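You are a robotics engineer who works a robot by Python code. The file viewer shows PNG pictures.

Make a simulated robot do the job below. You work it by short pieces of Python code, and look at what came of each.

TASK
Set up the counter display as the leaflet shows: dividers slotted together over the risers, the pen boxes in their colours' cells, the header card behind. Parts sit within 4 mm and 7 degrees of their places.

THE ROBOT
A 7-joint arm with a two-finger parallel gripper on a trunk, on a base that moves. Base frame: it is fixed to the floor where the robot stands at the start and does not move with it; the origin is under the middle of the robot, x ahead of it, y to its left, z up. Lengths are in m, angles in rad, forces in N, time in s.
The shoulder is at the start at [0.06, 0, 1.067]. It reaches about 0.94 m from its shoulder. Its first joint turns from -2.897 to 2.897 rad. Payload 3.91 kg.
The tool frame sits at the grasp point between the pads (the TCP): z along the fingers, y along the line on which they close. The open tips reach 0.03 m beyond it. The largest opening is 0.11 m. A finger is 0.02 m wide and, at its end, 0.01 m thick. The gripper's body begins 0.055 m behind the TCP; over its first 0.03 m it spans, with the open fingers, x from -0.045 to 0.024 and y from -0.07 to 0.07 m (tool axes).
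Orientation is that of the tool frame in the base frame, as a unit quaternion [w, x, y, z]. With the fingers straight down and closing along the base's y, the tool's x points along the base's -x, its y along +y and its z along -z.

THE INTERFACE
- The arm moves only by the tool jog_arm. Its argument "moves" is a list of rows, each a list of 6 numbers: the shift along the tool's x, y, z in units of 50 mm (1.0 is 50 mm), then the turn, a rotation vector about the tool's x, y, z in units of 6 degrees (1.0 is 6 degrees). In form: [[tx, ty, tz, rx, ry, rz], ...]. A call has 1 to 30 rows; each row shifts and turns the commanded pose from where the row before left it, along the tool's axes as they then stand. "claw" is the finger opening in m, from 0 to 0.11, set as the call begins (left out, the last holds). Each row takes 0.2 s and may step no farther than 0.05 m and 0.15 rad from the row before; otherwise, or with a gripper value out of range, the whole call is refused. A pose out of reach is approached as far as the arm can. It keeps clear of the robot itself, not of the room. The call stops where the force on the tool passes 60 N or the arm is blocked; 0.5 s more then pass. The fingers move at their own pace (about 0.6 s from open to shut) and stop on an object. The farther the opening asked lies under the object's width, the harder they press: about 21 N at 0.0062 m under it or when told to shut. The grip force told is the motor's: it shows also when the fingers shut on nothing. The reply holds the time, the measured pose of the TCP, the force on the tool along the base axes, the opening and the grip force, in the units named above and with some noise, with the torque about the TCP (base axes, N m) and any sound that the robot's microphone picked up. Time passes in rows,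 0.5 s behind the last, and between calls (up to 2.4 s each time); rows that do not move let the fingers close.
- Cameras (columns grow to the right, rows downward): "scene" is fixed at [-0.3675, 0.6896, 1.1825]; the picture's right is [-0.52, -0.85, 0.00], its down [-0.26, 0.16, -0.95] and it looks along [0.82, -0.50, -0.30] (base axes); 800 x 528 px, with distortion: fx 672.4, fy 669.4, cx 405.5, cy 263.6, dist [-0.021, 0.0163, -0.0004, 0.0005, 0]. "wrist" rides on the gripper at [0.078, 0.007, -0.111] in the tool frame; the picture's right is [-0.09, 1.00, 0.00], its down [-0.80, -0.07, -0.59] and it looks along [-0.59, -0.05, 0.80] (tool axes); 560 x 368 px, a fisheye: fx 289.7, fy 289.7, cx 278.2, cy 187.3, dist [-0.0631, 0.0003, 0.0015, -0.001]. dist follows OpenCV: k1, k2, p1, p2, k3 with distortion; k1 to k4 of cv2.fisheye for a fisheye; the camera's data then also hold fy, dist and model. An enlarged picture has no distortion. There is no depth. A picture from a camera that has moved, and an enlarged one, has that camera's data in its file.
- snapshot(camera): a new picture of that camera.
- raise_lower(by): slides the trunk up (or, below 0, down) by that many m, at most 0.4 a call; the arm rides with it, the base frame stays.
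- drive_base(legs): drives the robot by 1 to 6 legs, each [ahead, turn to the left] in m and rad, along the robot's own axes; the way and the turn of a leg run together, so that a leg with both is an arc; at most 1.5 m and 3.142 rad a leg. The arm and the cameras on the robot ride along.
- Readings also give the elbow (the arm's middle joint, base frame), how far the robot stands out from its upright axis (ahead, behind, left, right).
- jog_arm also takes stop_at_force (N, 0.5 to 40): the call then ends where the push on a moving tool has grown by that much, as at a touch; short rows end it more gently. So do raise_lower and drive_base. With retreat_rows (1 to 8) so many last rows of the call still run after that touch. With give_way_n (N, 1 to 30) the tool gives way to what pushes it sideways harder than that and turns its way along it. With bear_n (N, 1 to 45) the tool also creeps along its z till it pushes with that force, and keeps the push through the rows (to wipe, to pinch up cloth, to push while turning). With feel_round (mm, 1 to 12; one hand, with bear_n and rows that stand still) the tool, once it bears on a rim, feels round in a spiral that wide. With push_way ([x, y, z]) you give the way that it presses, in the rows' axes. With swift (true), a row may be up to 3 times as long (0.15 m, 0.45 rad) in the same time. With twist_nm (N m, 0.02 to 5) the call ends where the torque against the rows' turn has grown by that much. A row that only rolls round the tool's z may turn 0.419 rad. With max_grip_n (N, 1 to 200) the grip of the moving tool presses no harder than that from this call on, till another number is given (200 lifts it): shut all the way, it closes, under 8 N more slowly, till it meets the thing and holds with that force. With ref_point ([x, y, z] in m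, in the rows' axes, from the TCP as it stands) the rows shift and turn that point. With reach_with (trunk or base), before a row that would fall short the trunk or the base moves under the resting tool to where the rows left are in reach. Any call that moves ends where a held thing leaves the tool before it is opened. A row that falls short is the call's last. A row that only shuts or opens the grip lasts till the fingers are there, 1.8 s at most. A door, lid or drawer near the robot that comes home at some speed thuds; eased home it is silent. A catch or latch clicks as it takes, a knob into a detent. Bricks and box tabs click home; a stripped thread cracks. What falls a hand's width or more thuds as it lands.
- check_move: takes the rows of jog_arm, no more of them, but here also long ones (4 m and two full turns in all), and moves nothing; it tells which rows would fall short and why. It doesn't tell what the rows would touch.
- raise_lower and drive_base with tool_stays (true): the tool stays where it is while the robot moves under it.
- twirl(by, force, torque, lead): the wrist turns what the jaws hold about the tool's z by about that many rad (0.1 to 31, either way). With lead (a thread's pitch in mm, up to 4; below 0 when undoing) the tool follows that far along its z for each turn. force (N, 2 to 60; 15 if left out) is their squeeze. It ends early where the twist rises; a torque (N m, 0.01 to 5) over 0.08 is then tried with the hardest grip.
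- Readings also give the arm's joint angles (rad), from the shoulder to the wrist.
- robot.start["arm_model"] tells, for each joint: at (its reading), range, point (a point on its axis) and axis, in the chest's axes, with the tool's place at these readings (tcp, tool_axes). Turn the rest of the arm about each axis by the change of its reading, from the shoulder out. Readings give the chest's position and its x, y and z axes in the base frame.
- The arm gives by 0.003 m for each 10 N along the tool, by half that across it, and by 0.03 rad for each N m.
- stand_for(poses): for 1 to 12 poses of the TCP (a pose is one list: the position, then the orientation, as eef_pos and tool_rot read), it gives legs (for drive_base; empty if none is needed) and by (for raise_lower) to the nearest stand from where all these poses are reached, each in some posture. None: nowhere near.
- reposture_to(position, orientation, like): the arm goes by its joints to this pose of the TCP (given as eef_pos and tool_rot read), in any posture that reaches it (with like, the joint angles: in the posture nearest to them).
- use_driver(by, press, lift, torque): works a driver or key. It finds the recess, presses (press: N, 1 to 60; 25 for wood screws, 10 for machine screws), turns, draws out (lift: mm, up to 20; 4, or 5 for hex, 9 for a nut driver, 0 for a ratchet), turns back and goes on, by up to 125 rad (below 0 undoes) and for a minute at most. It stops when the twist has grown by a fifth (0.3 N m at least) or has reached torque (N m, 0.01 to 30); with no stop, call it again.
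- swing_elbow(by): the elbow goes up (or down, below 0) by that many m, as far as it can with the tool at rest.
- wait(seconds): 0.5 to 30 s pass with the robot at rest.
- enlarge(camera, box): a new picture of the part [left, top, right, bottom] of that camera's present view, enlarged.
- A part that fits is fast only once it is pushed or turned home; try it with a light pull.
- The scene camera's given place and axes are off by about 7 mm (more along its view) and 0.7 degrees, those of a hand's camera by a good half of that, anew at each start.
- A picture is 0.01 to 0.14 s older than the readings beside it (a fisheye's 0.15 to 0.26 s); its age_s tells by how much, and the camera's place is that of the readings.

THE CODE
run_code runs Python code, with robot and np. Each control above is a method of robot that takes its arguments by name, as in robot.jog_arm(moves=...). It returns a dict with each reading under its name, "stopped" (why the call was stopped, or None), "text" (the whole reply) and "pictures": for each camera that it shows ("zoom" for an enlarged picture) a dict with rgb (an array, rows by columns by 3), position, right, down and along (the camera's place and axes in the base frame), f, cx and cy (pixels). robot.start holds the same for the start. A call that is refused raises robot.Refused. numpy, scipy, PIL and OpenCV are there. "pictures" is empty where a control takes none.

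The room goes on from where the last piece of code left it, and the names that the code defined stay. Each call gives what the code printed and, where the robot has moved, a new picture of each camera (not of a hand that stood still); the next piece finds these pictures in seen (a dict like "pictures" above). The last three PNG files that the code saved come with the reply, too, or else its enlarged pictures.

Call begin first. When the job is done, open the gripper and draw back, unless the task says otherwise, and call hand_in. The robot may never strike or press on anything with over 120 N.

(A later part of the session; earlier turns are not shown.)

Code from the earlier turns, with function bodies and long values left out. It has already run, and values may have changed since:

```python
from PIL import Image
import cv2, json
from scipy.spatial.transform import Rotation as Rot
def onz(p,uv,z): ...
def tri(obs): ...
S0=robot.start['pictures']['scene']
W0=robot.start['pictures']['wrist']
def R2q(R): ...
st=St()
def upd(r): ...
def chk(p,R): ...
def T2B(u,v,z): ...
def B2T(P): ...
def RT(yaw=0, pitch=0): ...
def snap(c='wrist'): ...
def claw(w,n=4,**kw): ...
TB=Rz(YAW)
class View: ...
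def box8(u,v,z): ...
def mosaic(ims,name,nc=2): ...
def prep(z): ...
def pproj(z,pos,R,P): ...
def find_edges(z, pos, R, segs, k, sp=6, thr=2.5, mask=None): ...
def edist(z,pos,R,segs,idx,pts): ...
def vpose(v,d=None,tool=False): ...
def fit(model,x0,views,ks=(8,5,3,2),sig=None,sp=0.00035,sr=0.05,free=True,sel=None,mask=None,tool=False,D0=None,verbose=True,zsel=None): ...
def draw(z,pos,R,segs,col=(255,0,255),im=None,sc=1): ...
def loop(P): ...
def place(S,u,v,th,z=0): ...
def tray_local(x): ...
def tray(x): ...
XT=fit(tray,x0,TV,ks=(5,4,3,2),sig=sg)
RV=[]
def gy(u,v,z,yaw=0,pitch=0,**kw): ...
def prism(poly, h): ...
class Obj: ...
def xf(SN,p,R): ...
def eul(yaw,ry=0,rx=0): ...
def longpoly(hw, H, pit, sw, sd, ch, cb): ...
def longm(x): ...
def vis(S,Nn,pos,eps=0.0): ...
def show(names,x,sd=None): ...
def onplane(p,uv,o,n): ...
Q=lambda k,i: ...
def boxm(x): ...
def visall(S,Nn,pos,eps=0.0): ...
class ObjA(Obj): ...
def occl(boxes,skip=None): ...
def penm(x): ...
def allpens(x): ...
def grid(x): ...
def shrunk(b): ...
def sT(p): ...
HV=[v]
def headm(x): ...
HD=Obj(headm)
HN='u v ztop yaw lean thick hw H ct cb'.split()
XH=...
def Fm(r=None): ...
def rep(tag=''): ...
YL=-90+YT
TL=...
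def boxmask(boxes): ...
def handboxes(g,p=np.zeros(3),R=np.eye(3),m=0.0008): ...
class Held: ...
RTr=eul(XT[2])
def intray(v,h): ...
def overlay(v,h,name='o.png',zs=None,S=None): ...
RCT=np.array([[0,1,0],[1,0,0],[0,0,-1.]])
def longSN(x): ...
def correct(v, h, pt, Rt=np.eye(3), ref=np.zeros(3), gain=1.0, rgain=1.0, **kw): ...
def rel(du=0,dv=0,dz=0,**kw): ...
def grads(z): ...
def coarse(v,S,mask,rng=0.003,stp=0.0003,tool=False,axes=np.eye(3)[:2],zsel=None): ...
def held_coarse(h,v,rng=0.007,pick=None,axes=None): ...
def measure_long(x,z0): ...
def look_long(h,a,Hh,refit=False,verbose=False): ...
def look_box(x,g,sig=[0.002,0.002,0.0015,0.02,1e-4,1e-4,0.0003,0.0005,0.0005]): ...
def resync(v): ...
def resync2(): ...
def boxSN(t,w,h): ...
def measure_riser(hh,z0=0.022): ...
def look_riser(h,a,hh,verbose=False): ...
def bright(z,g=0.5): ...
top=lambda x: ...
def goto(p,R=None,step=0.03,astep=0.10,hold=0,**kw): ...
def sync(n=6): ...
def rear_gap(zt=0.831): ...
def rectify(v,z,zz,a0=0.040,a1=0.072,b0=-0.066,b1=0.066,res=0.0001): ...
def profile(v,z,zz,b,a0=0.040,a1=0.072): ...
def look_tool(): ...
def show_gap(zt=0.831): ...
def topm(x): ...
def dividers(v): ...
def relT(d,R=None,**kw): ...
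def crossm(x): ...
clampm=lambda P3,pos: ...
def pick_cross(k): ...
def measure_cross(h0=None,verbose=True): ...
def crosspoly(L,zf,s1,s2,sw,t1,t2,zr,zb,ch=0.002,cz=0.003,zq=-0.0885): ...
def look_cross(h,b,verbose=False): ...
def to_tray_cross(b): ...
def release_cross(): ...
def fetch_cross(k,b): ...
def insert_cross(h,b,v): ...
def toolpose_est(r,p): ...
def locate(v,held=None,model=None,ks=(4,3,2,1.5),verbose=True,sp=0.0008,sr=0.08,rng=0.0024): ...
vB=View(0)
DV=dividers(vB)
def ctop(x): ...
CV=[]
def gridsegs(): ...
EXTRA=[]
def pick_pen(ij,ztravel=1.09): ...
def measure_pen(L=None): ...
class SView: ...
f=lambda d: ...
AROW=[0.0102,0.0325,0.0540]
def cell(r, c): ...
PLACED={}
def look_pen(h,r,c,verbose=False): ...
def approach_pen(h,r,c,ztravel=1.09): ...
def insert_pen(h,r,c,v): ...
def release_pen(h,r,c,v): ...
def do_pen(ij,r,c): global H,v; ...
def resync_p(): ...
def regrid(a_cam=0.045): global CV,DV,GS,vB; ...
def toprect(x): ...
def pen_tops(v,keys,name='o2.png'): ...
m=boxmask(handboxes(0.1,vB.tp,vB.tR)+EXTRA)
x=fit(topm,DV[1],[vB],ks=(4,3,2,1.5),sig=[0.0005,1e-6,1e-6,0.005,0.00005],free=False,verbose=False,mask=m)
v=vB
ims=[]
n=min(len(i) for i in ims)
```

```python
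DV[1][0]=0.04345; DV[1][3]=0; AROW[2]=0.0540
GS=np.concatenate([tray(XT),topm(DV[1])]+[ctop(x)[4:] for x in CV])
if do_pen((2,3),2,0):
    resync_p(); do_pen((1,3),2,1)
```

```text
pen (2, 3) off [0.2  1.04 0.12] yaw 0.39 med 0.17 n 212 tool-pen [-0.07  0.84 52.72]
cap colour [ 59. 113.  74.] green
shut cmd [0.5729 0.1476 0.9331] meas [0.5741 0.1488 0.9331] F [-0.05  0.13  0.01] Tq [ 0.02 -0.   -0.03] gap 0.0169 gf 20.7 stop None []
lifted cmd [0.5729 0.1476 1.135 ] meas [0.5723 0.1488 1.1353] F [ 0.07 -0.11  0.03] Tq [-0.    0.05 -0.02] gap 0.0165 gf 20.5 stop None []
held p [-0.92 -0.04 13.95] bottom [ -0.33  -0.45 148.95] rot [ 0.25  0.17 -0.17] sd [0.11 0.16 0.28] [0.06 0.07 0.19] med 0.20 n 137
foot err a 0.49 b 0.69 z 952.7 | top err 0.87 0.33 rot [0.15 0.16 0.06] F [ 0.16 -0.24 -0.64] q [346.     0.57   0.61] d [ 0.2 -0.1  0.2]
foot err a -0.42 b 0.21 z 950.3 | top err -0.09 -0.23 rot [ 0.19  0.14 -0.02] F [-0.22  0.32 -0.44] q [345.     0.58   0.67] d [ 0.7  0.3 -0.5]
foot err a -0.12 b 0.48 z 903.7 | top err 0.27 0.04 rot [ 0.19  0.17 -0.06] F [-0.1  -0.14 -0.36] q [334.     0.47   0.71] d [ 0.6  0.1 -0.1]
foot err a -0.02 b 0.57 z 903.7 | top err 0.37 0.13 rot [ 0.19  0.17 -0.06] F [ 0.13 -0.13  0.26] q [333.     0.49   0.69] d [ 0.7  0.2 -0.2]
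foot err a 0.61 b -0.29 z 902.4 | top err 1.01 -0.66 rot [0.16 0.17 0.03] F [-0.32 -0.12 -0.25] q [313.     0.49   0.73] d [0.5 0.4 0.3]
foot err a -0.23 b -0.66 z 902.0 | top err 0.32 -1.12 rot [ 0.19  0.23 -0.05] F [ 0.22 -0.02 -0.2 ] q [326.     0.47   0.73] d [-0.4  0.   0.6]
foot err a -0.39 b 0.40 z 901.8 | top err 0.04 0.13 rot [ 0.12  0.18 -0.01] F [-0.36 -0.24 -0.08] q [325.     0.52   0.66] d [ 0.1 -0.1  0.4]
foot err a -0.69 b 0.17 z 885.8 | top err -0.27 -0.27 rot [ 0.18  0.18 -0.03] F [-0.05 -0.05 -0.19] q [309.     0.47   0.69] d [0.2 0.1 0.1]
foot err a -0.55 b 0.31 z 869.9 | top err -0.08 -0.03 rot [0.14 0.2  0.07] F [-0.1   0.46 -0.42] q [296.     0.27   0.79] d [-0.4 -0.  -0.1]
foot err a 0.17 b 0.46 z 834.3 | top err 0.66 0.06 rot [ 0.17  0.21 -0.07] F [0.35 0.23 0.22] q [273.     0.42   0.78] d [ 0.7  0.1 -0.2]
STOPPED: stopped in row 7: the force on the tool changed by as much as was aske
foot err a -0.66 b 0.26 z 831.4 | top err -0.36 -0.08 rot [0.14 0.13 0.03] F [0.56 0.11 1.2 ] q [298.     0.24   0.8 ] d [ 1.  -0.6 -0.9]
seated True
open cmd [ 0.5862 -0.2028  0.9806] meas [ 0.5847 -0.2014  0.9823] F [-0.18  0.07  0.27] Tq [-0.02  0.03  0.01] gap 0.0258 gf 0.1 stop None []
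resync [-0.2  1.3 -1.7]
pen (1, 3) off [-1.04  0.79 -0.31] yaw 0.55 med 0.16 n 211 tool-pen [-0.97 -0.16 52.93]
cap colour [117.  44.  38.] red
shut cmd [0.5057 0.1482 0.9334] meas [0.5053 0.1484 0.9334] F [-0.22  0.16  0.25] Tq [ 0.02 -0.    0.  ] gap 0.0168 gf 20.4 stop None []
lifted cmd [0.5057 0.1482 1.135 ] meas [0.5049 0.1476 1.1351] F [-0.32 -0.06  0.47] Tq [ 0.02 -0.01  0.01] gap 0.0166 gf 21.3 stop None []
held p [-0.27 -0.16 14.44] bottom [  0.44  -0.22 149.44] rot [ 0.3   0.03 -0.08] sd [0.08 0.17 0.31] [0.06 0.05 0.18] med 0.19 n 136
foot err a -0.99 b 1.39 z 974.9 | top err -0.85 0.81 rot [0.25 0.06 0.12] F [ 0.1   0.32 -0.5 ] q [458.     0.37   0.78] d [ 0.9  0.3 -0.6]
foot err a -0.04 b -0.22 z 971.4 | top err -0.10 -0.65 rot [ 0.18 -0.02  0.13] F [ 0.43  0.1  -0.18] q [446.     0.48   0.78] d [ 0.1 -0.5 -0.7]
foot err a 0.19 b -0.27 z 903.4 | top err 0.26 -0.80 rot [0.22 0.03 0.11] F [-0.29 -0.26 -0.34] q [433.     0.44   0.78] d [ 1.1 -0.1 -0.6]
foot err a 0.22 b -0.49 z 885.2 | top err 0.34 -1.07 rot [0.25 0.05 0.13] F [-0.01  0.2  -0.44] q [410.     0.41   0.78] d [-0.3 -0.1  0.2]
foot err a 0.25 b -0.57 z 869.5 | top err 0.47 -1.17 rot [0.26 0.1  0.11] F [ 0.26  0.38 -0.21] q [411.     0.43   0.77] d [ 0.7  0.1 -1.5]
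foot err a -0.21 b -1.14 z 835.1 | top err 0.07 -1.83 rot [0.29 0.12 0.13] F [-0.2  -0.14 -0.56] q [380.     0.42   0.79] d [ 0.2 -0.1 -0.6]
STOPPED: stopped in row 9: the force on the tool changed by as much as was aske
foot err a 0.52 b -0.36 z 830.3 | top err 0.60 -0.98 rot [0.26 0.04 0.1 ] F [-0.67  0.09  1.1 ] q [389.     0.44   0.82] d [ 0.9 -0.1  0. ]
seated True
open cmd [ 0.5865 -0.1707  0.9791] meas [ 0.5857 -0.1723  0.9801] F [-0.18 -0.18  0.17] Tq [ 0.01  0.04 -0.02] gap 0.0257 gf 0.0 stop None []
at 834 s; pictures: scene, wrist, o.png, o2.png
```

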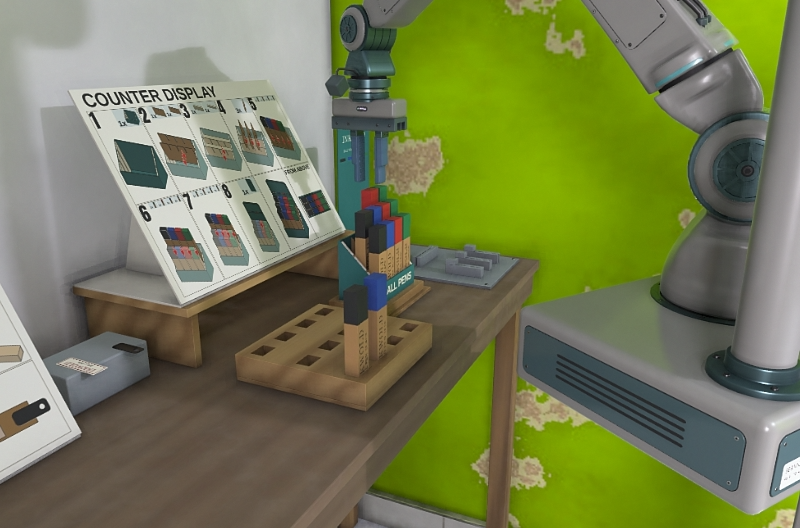

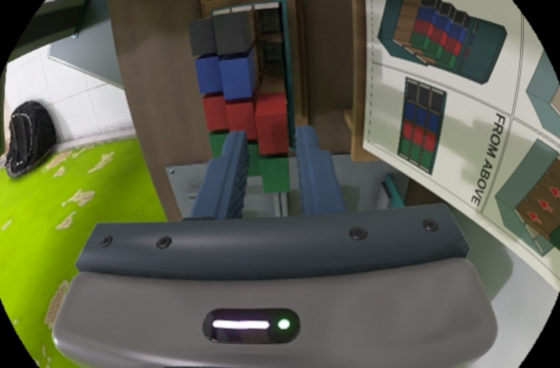

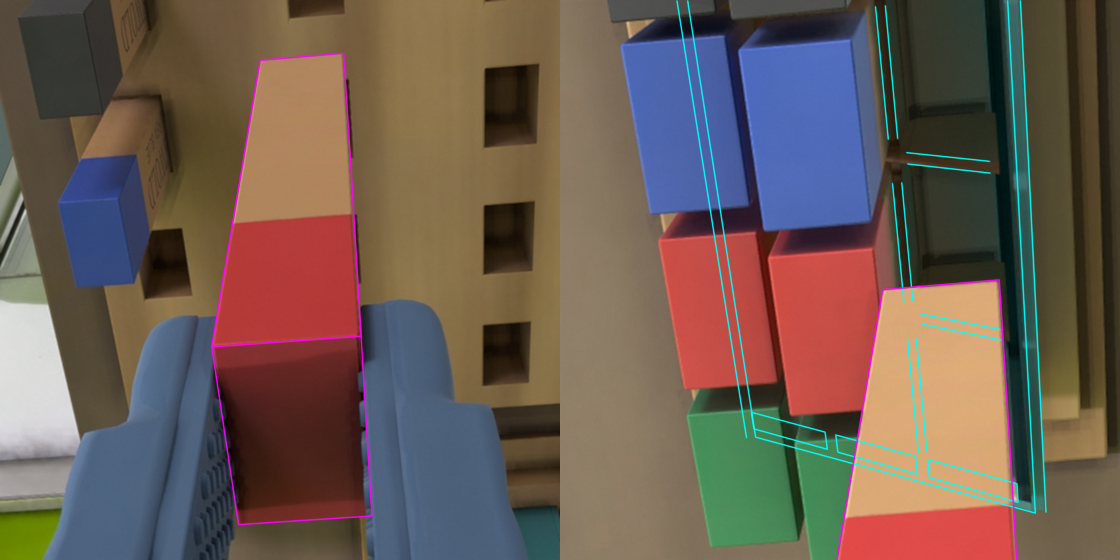

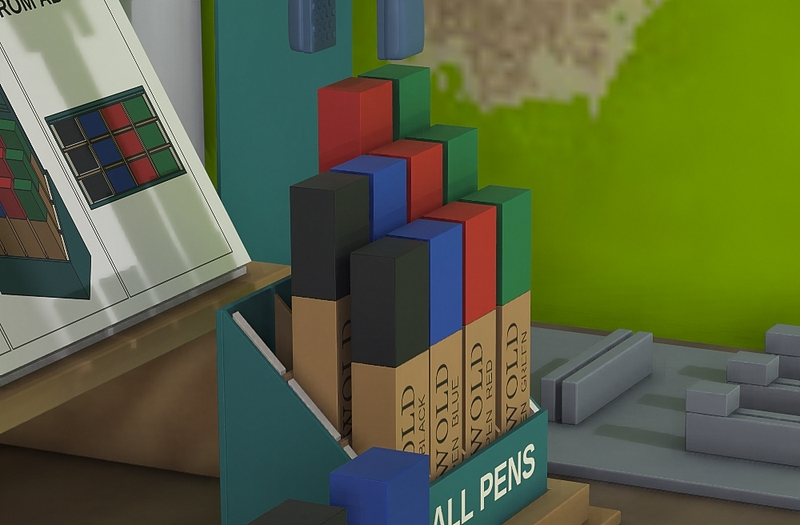

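```python
resync_p()
if do_pen((0,2),2,2):
    resync_p(); do_pen((0,3),2,3)
```

```text
resync [ 0.2 -2.2  1.8]
pen (0, 2) off [ 0.5   1.07 -0.2 ] yaw 0.48 med 0.18 n 200 tool-pen [-1.87  0.96 50.46]
cap colour [ 51.  73. 123.] blue
shut cmd [0.4388 0.0966 0.9357] meas [0.4391 0.0982 0.9352] F [ 0.03 -0.01  0.09] Tq [ 0.01 -0.01 -0.01] gap 0.0167 gf 21.2 stop None []
lifted cmd [0.4388 0.0966 1.135 ] meas [0.4379 0.0976 1.1327] F [ 0.34 -0.04  0.39] Tq [ 0.03 -0.04 -0.01] gap 0.0167 gf 20.7 stop None []
held p [-1.08 -0.12 15.58] bottom [ -0.28  -1.   150.58] rot [ 0.34  0.37 -0.02] sd [0.08 0.17 0.29] [0.06 0.05 0.24] med 0.18 n 140
foot err a -1.62 b 0.87 z 971.4 | top err -0.68 0.19 rot [0.29 0.4  0.24] F [ 0.09  0.08 -0.15] q [413.    0.5   0.7] d [1.  0.2 0.1]
foot err a 0.47 b -0.08 z 968.5 | top err 0.93 -0.36 rot [ 0.12  0.19 -0.19] F [-0.27 -0.13 -0.46] q [405.     0.53   0.75] d [ 0.1 -0.5 -0.1]
foot err a 0.10 b 0.38 z 903.4 | top err 0.58 0.03 rot [ 0.15  0.2  -0.15] F [ 0.15 -0.01 -0.26] q [299.     0.36   0.78] d [ 0.5 -0.5  0.6]
foot err a 0.22 b 0.55 z 885.9 | top err 0.59 0.24 rot [ 0.13  0.15 -0.12] F [-0.12 -0.07  0.01] q [294.     0.29   0.78] d [-0.3 -0.1 -0.4]
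foot err a -0.15 b 0.27 z 869.6 | top err 0.12 0.14 rot [ 0.05  0.12 -0.17] F [ 0.    0.35 -0.05] q [278.     0.29   0.81] d [ 0.2 -0.  -0. ]
foot err a 0.21 b 0.90 z 836.3 | top err 0.50 0.54 rot [ 0.15  0.12 -0.13] F [-0.29  0.1  -0.47] q [269.     0.49   0.82] d [-0.6 -0.1 -0. ]
STOPPED: stopped in row 9: the force on the tool changed by as much as was aske
foot err a -0.08 b -0.14 z 831.6 | top err 0.27 -0.26 rot [ 0.05  0.15 -0.22] F [-0.36  0.    0.5 ] q [279.     0.41   0.81] d [-0.1 -0.2  0.4]
seated True
open cmd [ 0.5863 -0.1411  0.9816] meas [ 0.5868 -0.1392  0.9818] F [0.13 0.1  0.22] Tq [-0.03 -0.01  0.  ] gap 0.0258 gf 0.1 stop None []
resync [-0.9  0.6  0.2]
pen (0, 3) off [ 0.29  0.35 -0.24] yaw 0.28 med 0.49 n 173 tool-pen [ 0.61  0.56 50.63]
cap colour [51. 54. 47.] black
shut cmd [0.436  0.1471 0.9356] meas [0.4375 0.1464 0.9339] F [-0.04  0.06  0.34] Tq [0.02 0.02 0.01] gap 0.0168 gf 21.1 stop None []
lifted cmd [0.436  0.1471 1.135 ] meas [0.437  0.1484 1.1321] F [-0.36 -0.28 -0.02] Tq [-0.01 -0.01 -0.03] gap 0.0168 gf 21.1 stop None []
held p [-0.98  0.04 14.54] bottom [ -0.37  -0.01 149.54] rot [ 0.26  0.02 -0.04] sd [0.1  0.18 0.29] [0.06 0.06 0.18] med 0.18 n 136
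foot err a 0.75 b 1.22 z 972.1 | top err 0.58 0.69 rot [ 0.23 -0.07 -0.07] F [ 0.27 -0.33 -0.12] q [337.     0.55   0.73] d [ 0.1 -0.2 -0.2]
foot err a 0.13 b -0.20 z 968.9 | top err -0.01 -0.70 rot [ 0.21 -0.06 -0.11] F [-0.38  0.46 -0.38] q [344.     0.53   0.71] d [-0.3 -0.1  0.1]
foot err a -0.73 b -0.53 z 903.8 | top err -0.87 -1.09 rot [ 0.24 -0.06 -0.1 ] F [ 0.01 -0.04 -0.38] q [269.     0.36   0.78] d [ 0.4  0.2 -0.2]
foot err a 0.61 b 0.03 z 904.0 | top err 0.27 -0.54 rot [ 0.24 -0.14 -0.09] F [ 0.13  0.2  -0.28] q [266.     0.44   0.79] d [ 0.6  0.1 -0.1]
foot err a -0.41 b -0.17 z 902.7 | top err -0.49 -0.65 rot [ 0.2  -0.03 -0.13] F [-0.1  -0.25 -0.54] q [276.     0.45   0.71] d [ 0.3 -0.6 -0.2]
foot err a -0.16 b -0.33 z 886.2 | top err -0.53 -0.98 rot [ 0.28 -0.16 -0.16] F [ 0.1   0.02 -0.18] q [240.     0.35   0.76] d [ 0.1 -0.2  0. ]
foot err a 0.22 b -0.50 z 869.7 | top err -0.20 -1.20 rot [ 0.3  -0.18 -0.12] F [-0.14  0.08 -0.24] q [216.     0.28   0.83] d [ 0.9 -0.3  0.2]
foot err a 0.42 b 0.06 z 834.7 | top err 0.20 -0.78 rot [ 0.35 -0.09 -0.2 ] F [-0.14  0.2  -0.25] q [200.     0.3    0.84] d [-0.3 -0.6  0. ]
STOPPED: stopped in row 8: the force on the tool changed by as much as was aske
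foot err a 0.66 b -0.65 z 830.4 | top err 0.23 -1.27 rot [ 0.26 -0.18 -0.17] F [-0.36 -0.72  0.5 ] q [189.     0.28   0.88] d [-0.2 -0.6  0.3]
seated True
open cmd [ 0.585  -0.1097  0.9801] meas [ 0.5866 -0.1104  0.9794] F [ 0.02 -0.08 -0.07] Tq [-0.    0.01 -0.01] gap 0.0257 gf 0.1 stop None []
at 908 s; pictures: scene, wrist, o.png, o2.png
```

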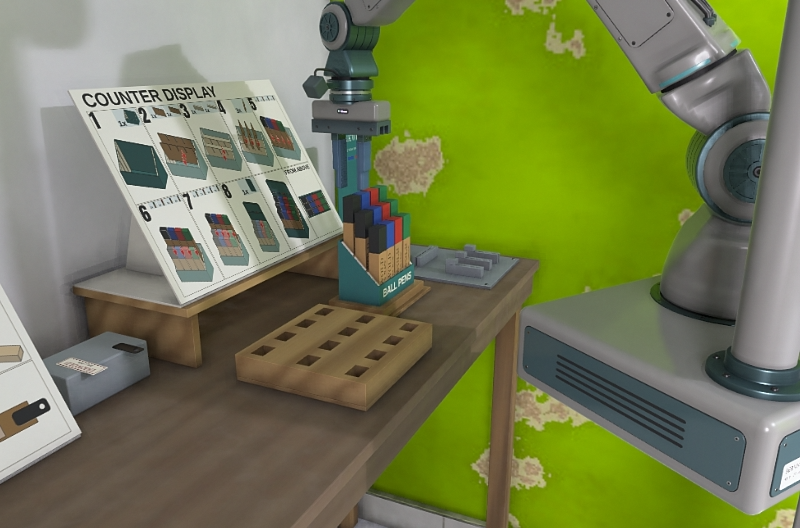

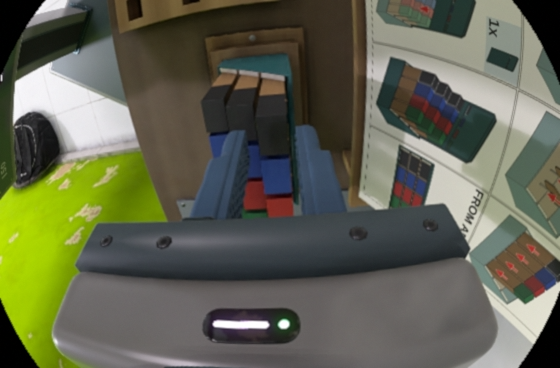

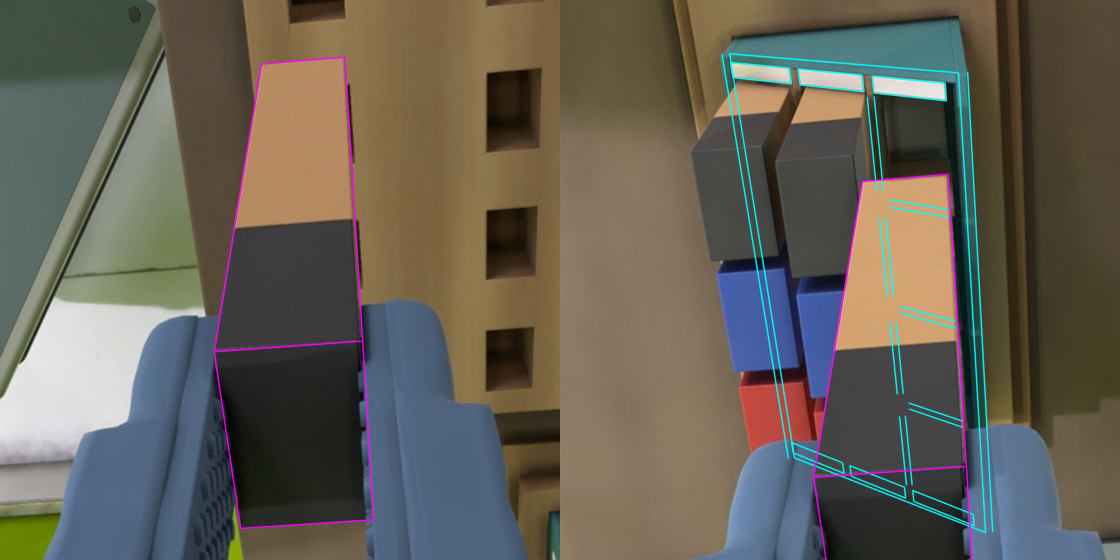

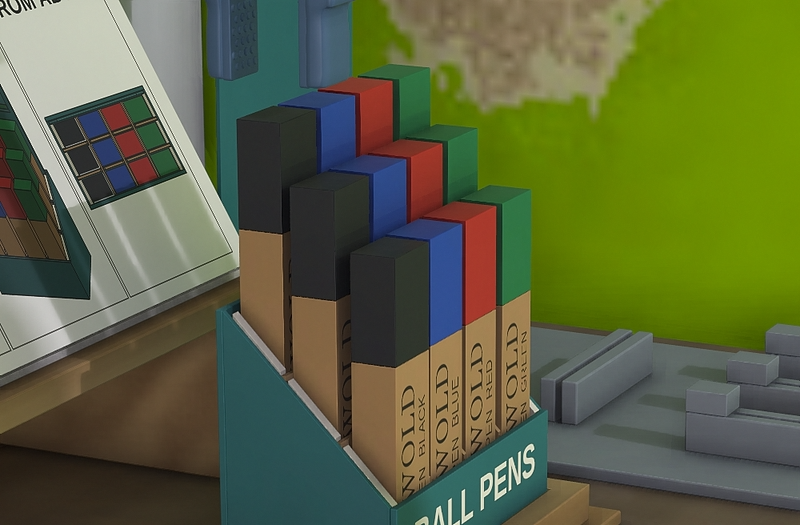

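```python
resync_p(); gy(*B2T(st.p)[:2],1.05,YL); claw(0.1,2)
p=TL(0.0655-0.0094,0.0); gy(p[0],p[1],1.04,YL,hold=3)
vB=View(0); vB.zoom(box8((0.530,0.6),(-0.15,-0.088),(0.835,0.895)),3); vB.zoom(box8((0.530,0.6),(-0.225,-0.15),(0.835,0.895)),3); locate(vB,model=GS)
pen_tops(vB,[k for k in PLACED if k[0]==2])
v=vB; v.zoom(box8((0.588,0.603),(-0.222,-0.17),(0.89,0.9)),4); v.zoom(box8((0.588,0.603),(-0.14,-0.09),(0.89,0.9)),4)
mosaic([bright(z,0.55) for z in v.z[-2:]],'o3.png')
gy(0.46,-0.02,1.12,-130,15,hold=2); vR=View(0)
Image.fromarray(cv2.resize(vR.p['rgb'],None,fx=2.5,fy=2.5,interpolation=cv2.INTER_CUBIC)).save('o.png')
```

```text
resync [ 1.2 -2.   1.1]
coarse [0.3 0.6 0. ] cam delta [0.24 0.39 0.51] [ 0.05  0.02 -0.  ] [241.     0.4    0.72]
(2, 0) green top off a -0.26 b 0.31 yaw 0.1 med 0.34 n 50
(2, 1) red top off a 0.40 b -0.12 yaw -0.0 med 0.31 n 56
(2, 2) blue top off a 0.18 b 0.12 yaw -0.2 med 0.27 n 67
(2, 3) black top off a 0.43 b -0.34 yaw -0.0 med 0.21 n 77
at 913 s; pictures: scene, wrist, o2.png, o3.png, o.png
```

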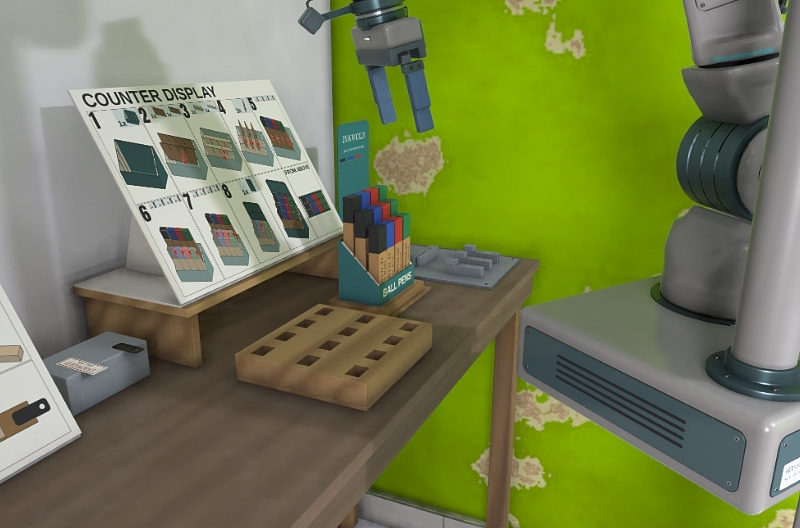

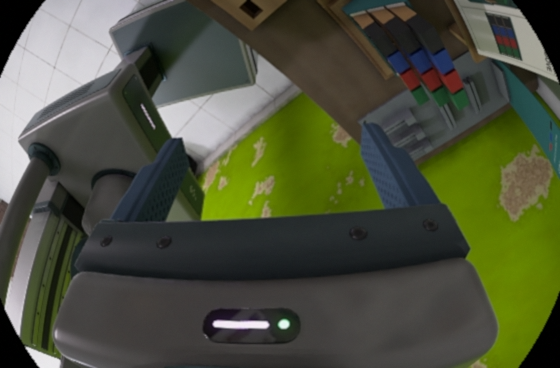

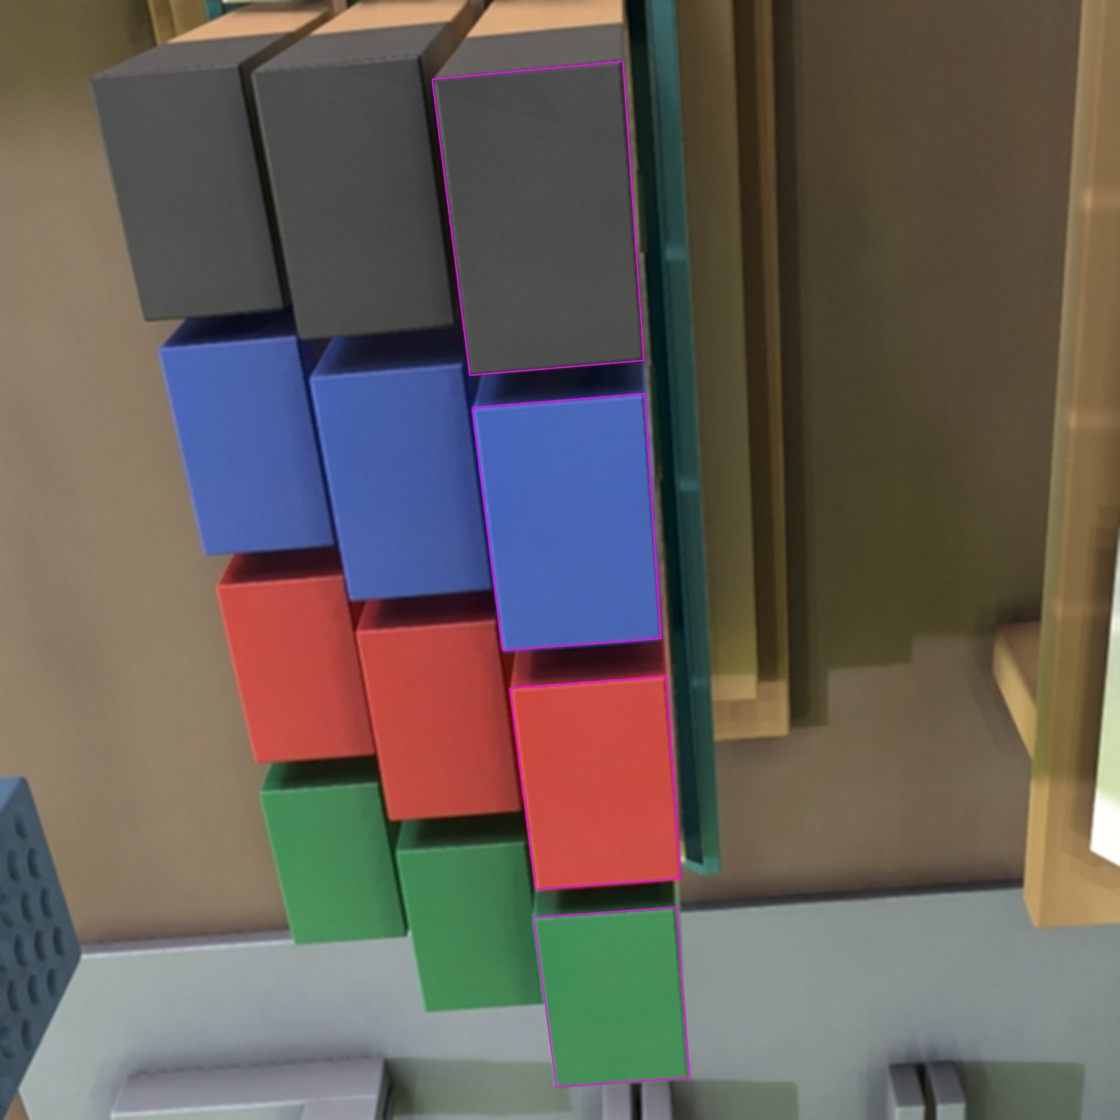

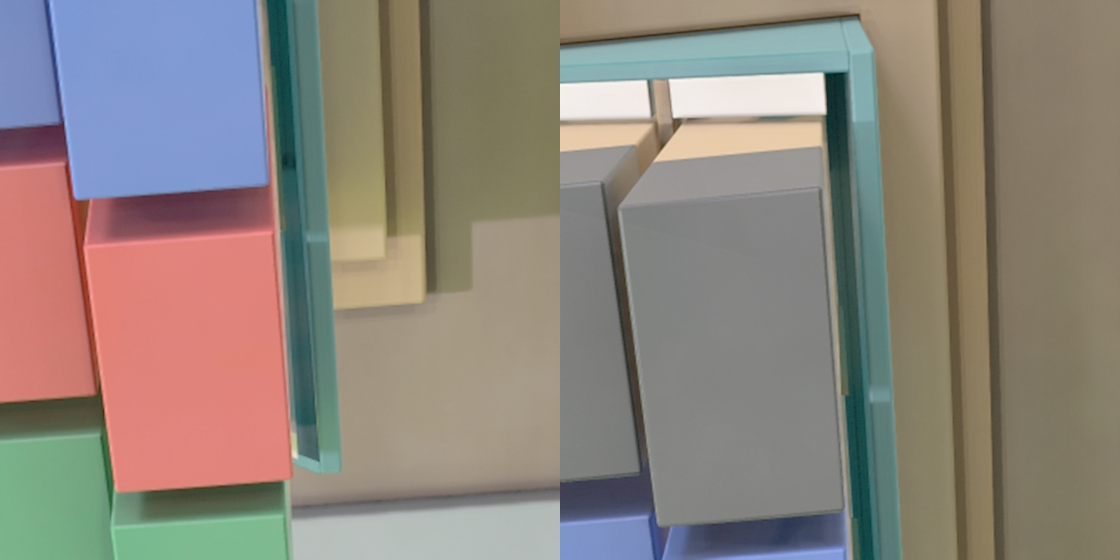

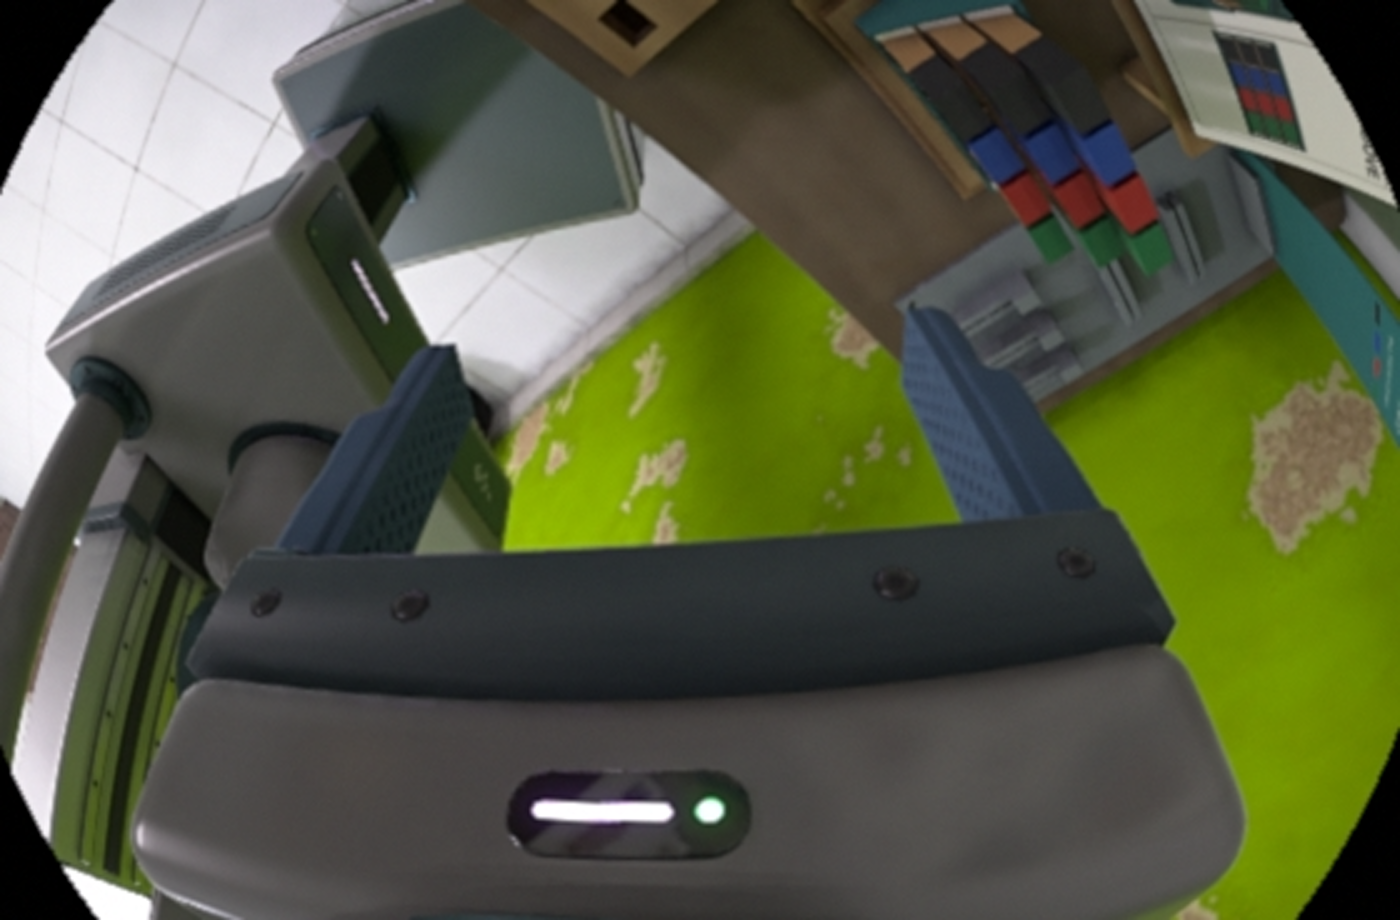

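```python
sc=sT(snap('scene')); w=vR.cam()
for n,a,b in [('plat top FL',(526,311),(272/2.5,228/2.5)),('plat bot FL',(522,378),(335/2.5,163/2.5)),('plat top RL',(772,420),(52/2.5,350/2.5))]:
    X,e=tri([(sc,a),(w,b)]); print(n,'T',X,'B',TB@X,e)
for zz in (0.1,0.15,0.2):
    print(zz,[ (TB@onz(w,np.array(uv)/2.5,zz)).round(3) for uv in [(632,208),(278,80),(600,95)]])
print('wall foot',onz(w,np.array([(745,225),(500,430)])/2.5,0.0))
print('leg',B2T(onz(W0,(283,60),0.0)),B2T(tri([(W0,(279,105)),(S0,(508,322))])[0]))
print('bag',onz(w,np.array((480,410))/2.5,0.1))
print(st.r['robot x, y, heading'],st.r['stands out'],st.r['trunk travel left (down, up)'])
poses=[list(T2B(*P))+R2q(RT(YL)) for P in [(0.738,-0.39,1.05),(0.738,-0.39,1.12),(0.60,-0.156,1.19),(0.598,-0.156,1.055)]]
print(robot.stand_for(poses=[[float(a) for a in p] for p in poses])['text'])
```

```text
plat top FL T [0.2536 0.0889 0.9064] B [0.1605 0.2155 0.9064] [3.9, 3.9]
plat bot FL T [0.2539 0.0825 0.8217] B [0.1643 0.2104 0.8217] [2.0, 2.0]
plat top RL T [0.0175 0.2393 0.9045] B [-0.1193  0.2081  0.9045] [6.0, 6.0]
0.1 [array([ 0.208, -0.284,  0.1  ]), array([-0.326,  0.176,  0.1  ]), array([ 0.207, -0.054,  0.1  ])]
0.15 [array([ 0.217, -0.255,  0.15 ]), array([-0.293,  0.184,  0.15 ]), array([ 0.217, -0.036,  0.15 ])]
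0.2 [array([ 0.226, -0.227,  0.2  ]), array([-0.259,  0.191,  0.2  ]), array([ 0.226, -0.018,  0.2  ])]
wall foot [[ 0.0923 -0.571   0.    ]
 [-0.7425 -0.5733  0.    ]]
leg [ 0.4205 -0.4734  0.    ] [ 0.4079 -0.4727  0.6534]
bag [-0.6122 -0.4474  0.1   ]
[-0.0018, -0.003, -0.003] [0.458, 0.25, 0.373, 0.258] [-0.513, 0.097]
legs: [[0.0, -0.321], [0.2372, 0.0], [0.0, 0.583]]
by: 0.0
at 913 s; pictures: scene, wrist
```

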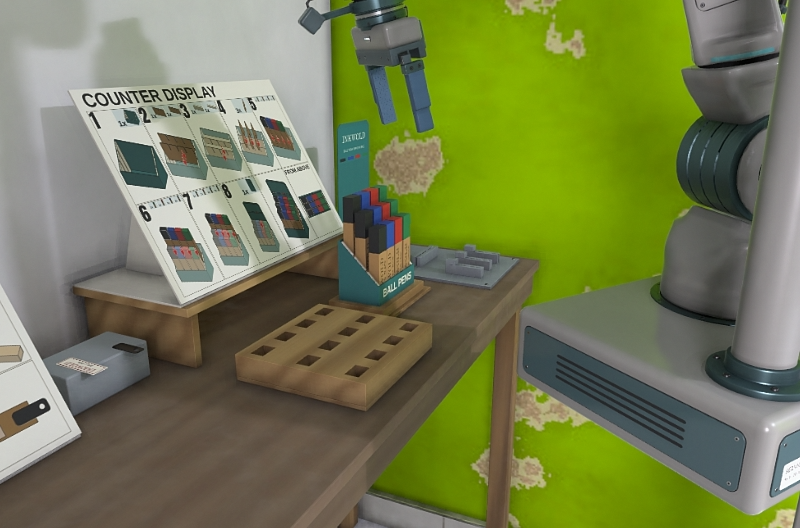

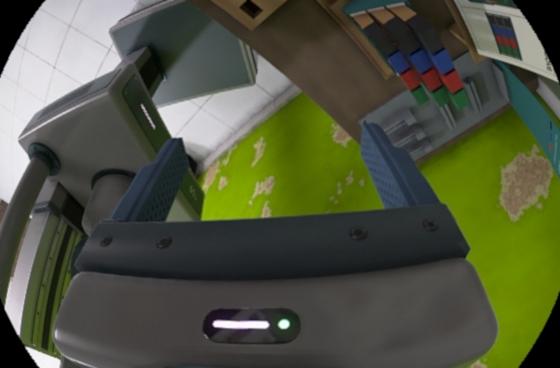

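```python
gy(0.45,-0.22,1.13,YL,0,hold=2)
r=upd(robot.raise_lower(by=0.07)); print(r['stopped'],r['eef_pos'],r['trunk travel left (down, up)'])
r=upd(robot.drive_base(legs=[[0.12,0.0]],stop_at_force=10)); print(r['text'])
st.p=st.mp.copy(); st.R=st.mR.copy(); print(B2T(st.p))
```

```text
None [0.4959, 0.0713, 1.2001] [-0.583, 0.027]
t: 919.4
eef_pos: [0.6165, 0.0709, 1.1984]
tool_rot: [0.001, 0.466, 0.885, 0.001]
ft_force: [0.0, 0.6, 0.5]
ft_torque: [0.0, 0.03, 0.03]
finger_gap: 0.1002
gripper_force: 0.1
joint angles: [-0.794, 0.225, -0.737, 1.794, 0.164, 1.182, 0.979]
elbow: [0.2747, 0.0613, 1.5004]
trunk travel left (down, up): [-0.583, 0.027]
robot x, y, heading: [0.1181, -0.0036, -0.001]
stands out: [0.556, 0.25, 0.275, 0.258]
chest position: [0.1211, -0.0003, 1.1372]
chest axes: [[1.0, -0.0008, -0.0005], [0.0008, 1.0, -0.0001], [0.0005, 0.0001, 1.0]]
[ 0.5507 -0.286   1.1984]
at 919 s; pictures: scene, wrist
```

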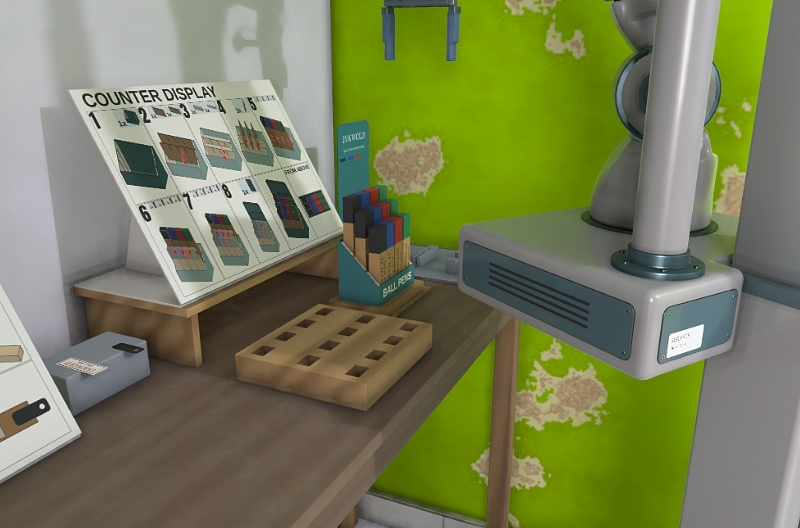

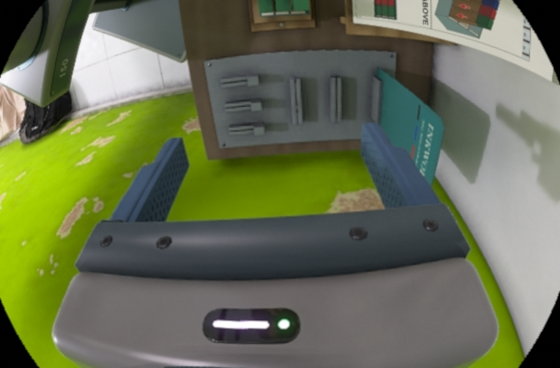

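```python
p=TL(0.0655-0.0094,0.0); gy(p[0],p[1],1.15,YL); sync(); gy(p[0],p[1],1.05,YL,step=0.02,hold=3)
vB=View(0); vB.zoom(box8((0.530,0.6),(-0.15,-0.088),(0.835,0.895)),3); vB.zoom(box8((0.530,0.6),(-0.225,-0.15),(0.835,0.895)),3); locate(vB,model=GS)
pen_tops(vB,[k for k in PLACED if k[0]==2])
gy(0.59,-0.2,1.14,YL)
HV2=[]
gy(0.61,-0.39,1.14,0,28,hold=3); v=View(0); HV2.append(v)
v.zoom(box8((0.735,0.74),(-0.455,-0.325),(0.95,1.055)),3); v.zoom(box8((0.735,0.74),(-0.455,-0.325),(0.785,0.88)),3)
claw(0.03,2)
print(chk(T2B(0.738,-0.39,1.055),RT(YL)))
gy(0.70,-0.39,1.15,YL,0,hold=3); v=View(0); HV2.append(v)
v.zoom(box8((0.735,0.74),(-0.455,-0.325),(0.95,1.055)),3); v.zoom(box8((0.735,0.74),(-0.455,-0.325),(0.785,0.88)),3)
hm=lambda P,pos: (P[:,2]>0.83)|(abs(P[:,1]+0.3905)>0.05)
XH2=fit(HD,XH,HV2+HV+RV[:2]+RV[3:],ks=(8,6,4,3,2),sig=[0.003]*3+[0.02,0.02,0.0003]+[0.003]*4,sel=HD.sel,mask=hm); show(HN,XH2,fit.sd); print(np.c_[fit.D[:,:3]*1000,np.degrees(fit.D[:,3:])].round(2))
mosaic([draw(HV2[i].z[j],*vpose(HV2[i],fit.D[i]),HD.vs(XH2,vpose(HV2[i])[0])) for i in (0,1) for j in (0,1)],'o.png')
```

```text
sync [-0.4523  1.0477  1.1   ] [-0.1548 -0.0478 -0.1306] spread [0. 0. 0.]
coarse [0. 0. 0.] cam delta [ 0.02 -0.34  0.2 ] [ 0.03  0.01 -0.04] [216.     0.38   0.81]
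(2, 0) green top off a -0.31 b 0.04 yaw 0.3 med 0.40 n 50
(2, 1) red top off a 0.33 b -0.23 yaw 0.0 med 0.38 n 57
(2, 2) blue top off a 0.10 b 0.07 yaw -0.1 med 0.35 n 66
(2, 3) black top off a 0.34 b -0.36 yaw 0.0 med 0.17 n 77
every row is in reach
n 812 med|e| 0.19
u=737.10(0.35) v=-390.11(0.20) ztop=1050.19(0.31) yaw=6.97(1.25) lean=-11.79(1.12) thick=2.17(0.21) hw=63.51(0.11) H=268.34(0.71) ct=9.99(0.14) cb=6.78(0.52)
[[ 0.07  0.17 -0.21 -0.   -0.    0.02]
 [ 0.   -0.42  0.05 -0.03  0.03 -0.03]
 [ 0.09  0.13 -0.27  0.03 -0.01  0.03]
 [-0.14  0.12  0.32 -0.01 -0.02  0.  ]
 [ 0.   -0.07 -0.01 -0.01  0.   -0.01]
 [-0.07 -0.01  0.1  -0.01 -0.01 -0.  ]
 [ 0.05  0.06  0.01  0.01 -0.01  0.01]]
at 936 s; pictures: scene, wrist, o2.png, o.png
```

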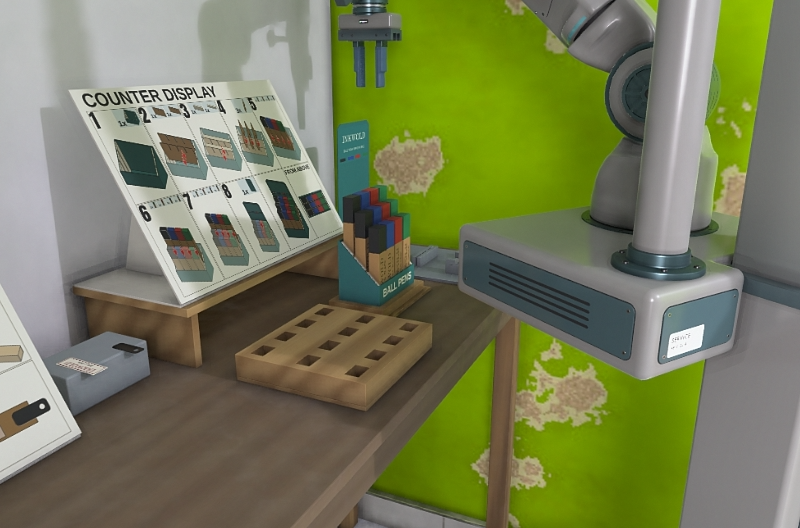

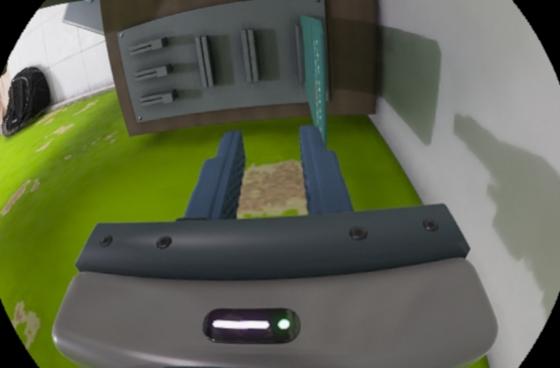

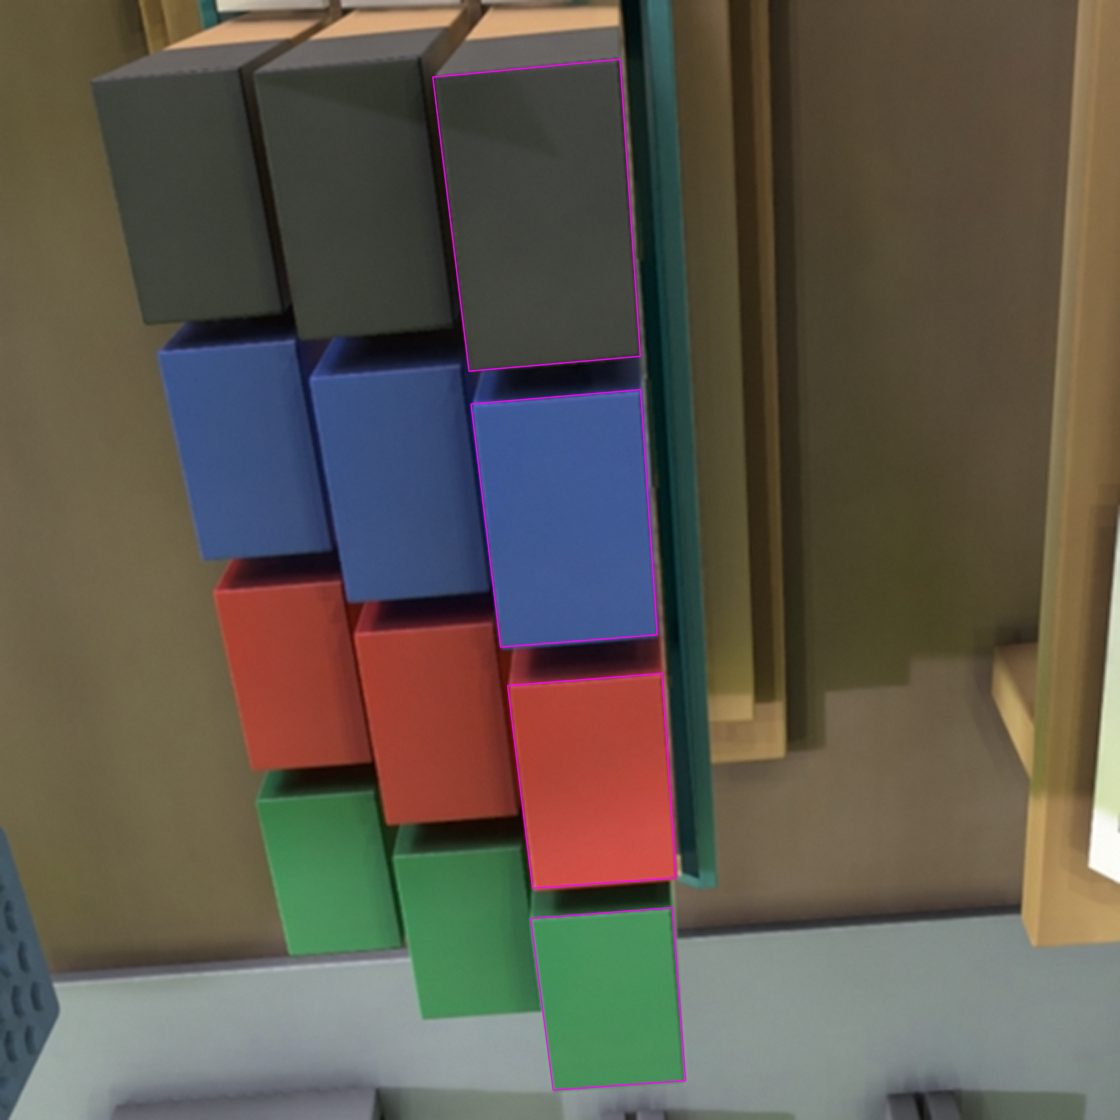

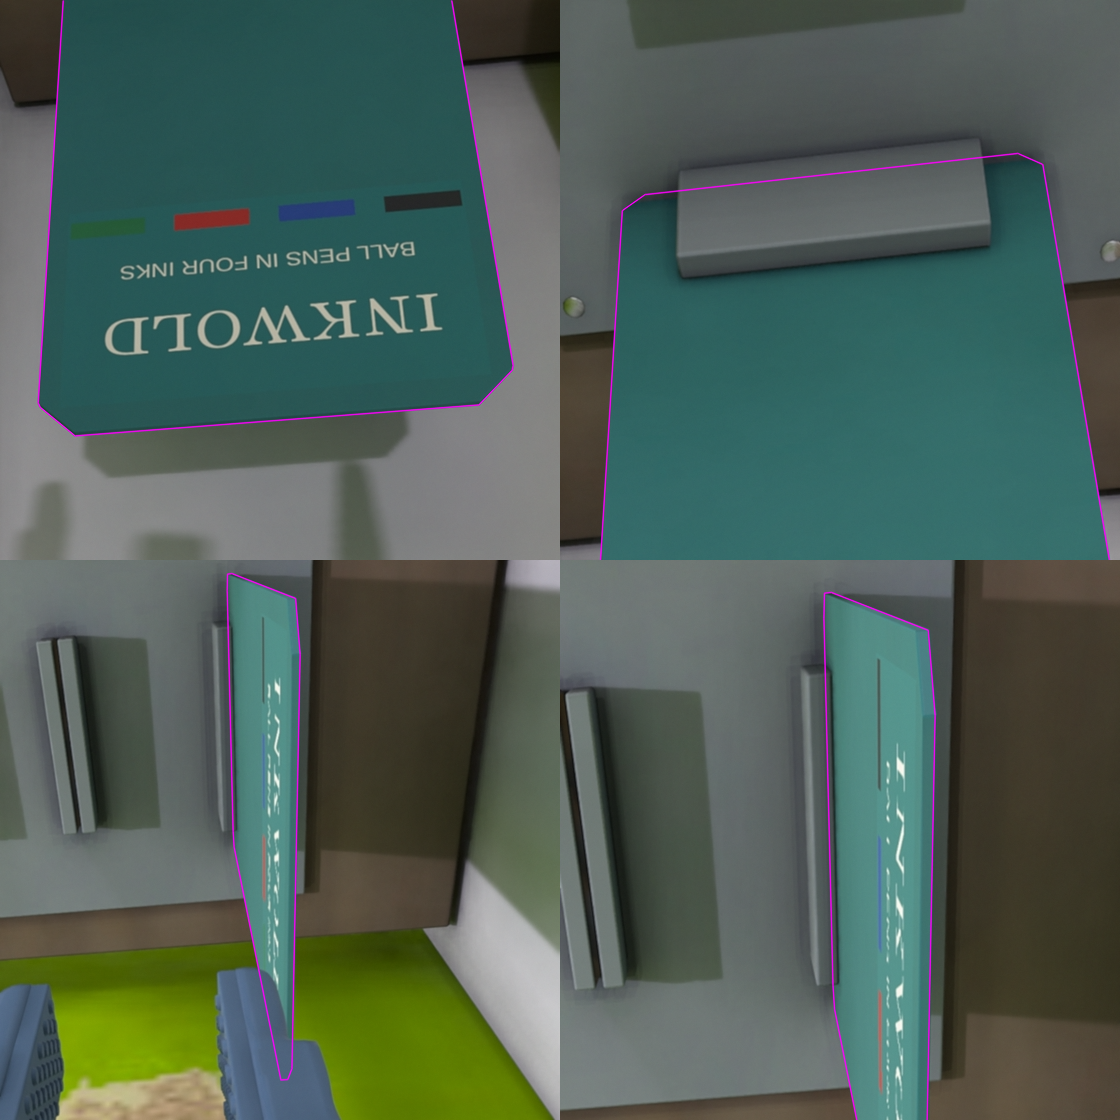

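```python
gy(0.7399,-0.3903,1.12,YL,0,step=0.015); gy(0.7399,-0.3903,1.095,YL,0,step=0.008,hold=3,stop_at_force=3)
v=View(0); v.zoom(box8((0.735,0.742),(-0.455,-0.325),(1.0,1.052)),4); v.zoom(box8((0.73,0.75),(-0.37,-0.325),(0.785,0.9)),6)
xh=XH2.copy(); xh[5]=0.0021; xh[6]=0.0636; xh[7]=0.2655; xh[9]=0.003
hb=boxmask(handboxes(0.03,v.tp,v.tR))
x=fit(HD,xh,[v],ks=(8,6,4,3,2),sig=[0.001,0.001,0.0005,0.003,0.003]+[1e-6]*5,sel=HD.sel,mask=lambda P,pos:hm(P,pos)&hb(P,pos),free=False); show(HN[:5],x[:5],fit.sd); print(v.tp,np.degrees(Rot.from_matrix(RTr.T@v.tR@RCT.T).as_rotvec()))
mosaic([draw(z,*vpose(v),HD.vs(x,vpose(v)[0])) for z in v.z],'o.png')
```

```text
n 172 med|e| 0.37
u=737.17(0.07) v=-390.11(0.06) ztop=1050.14(0.49) yaw=5.28(0.99) lean=-10.48(0.49)
[ 0.7384 -0.3904  1.0927] [ 0.253   0.286  -0.0665]
at 939 s; pictures: scene, wrist, o.png
```

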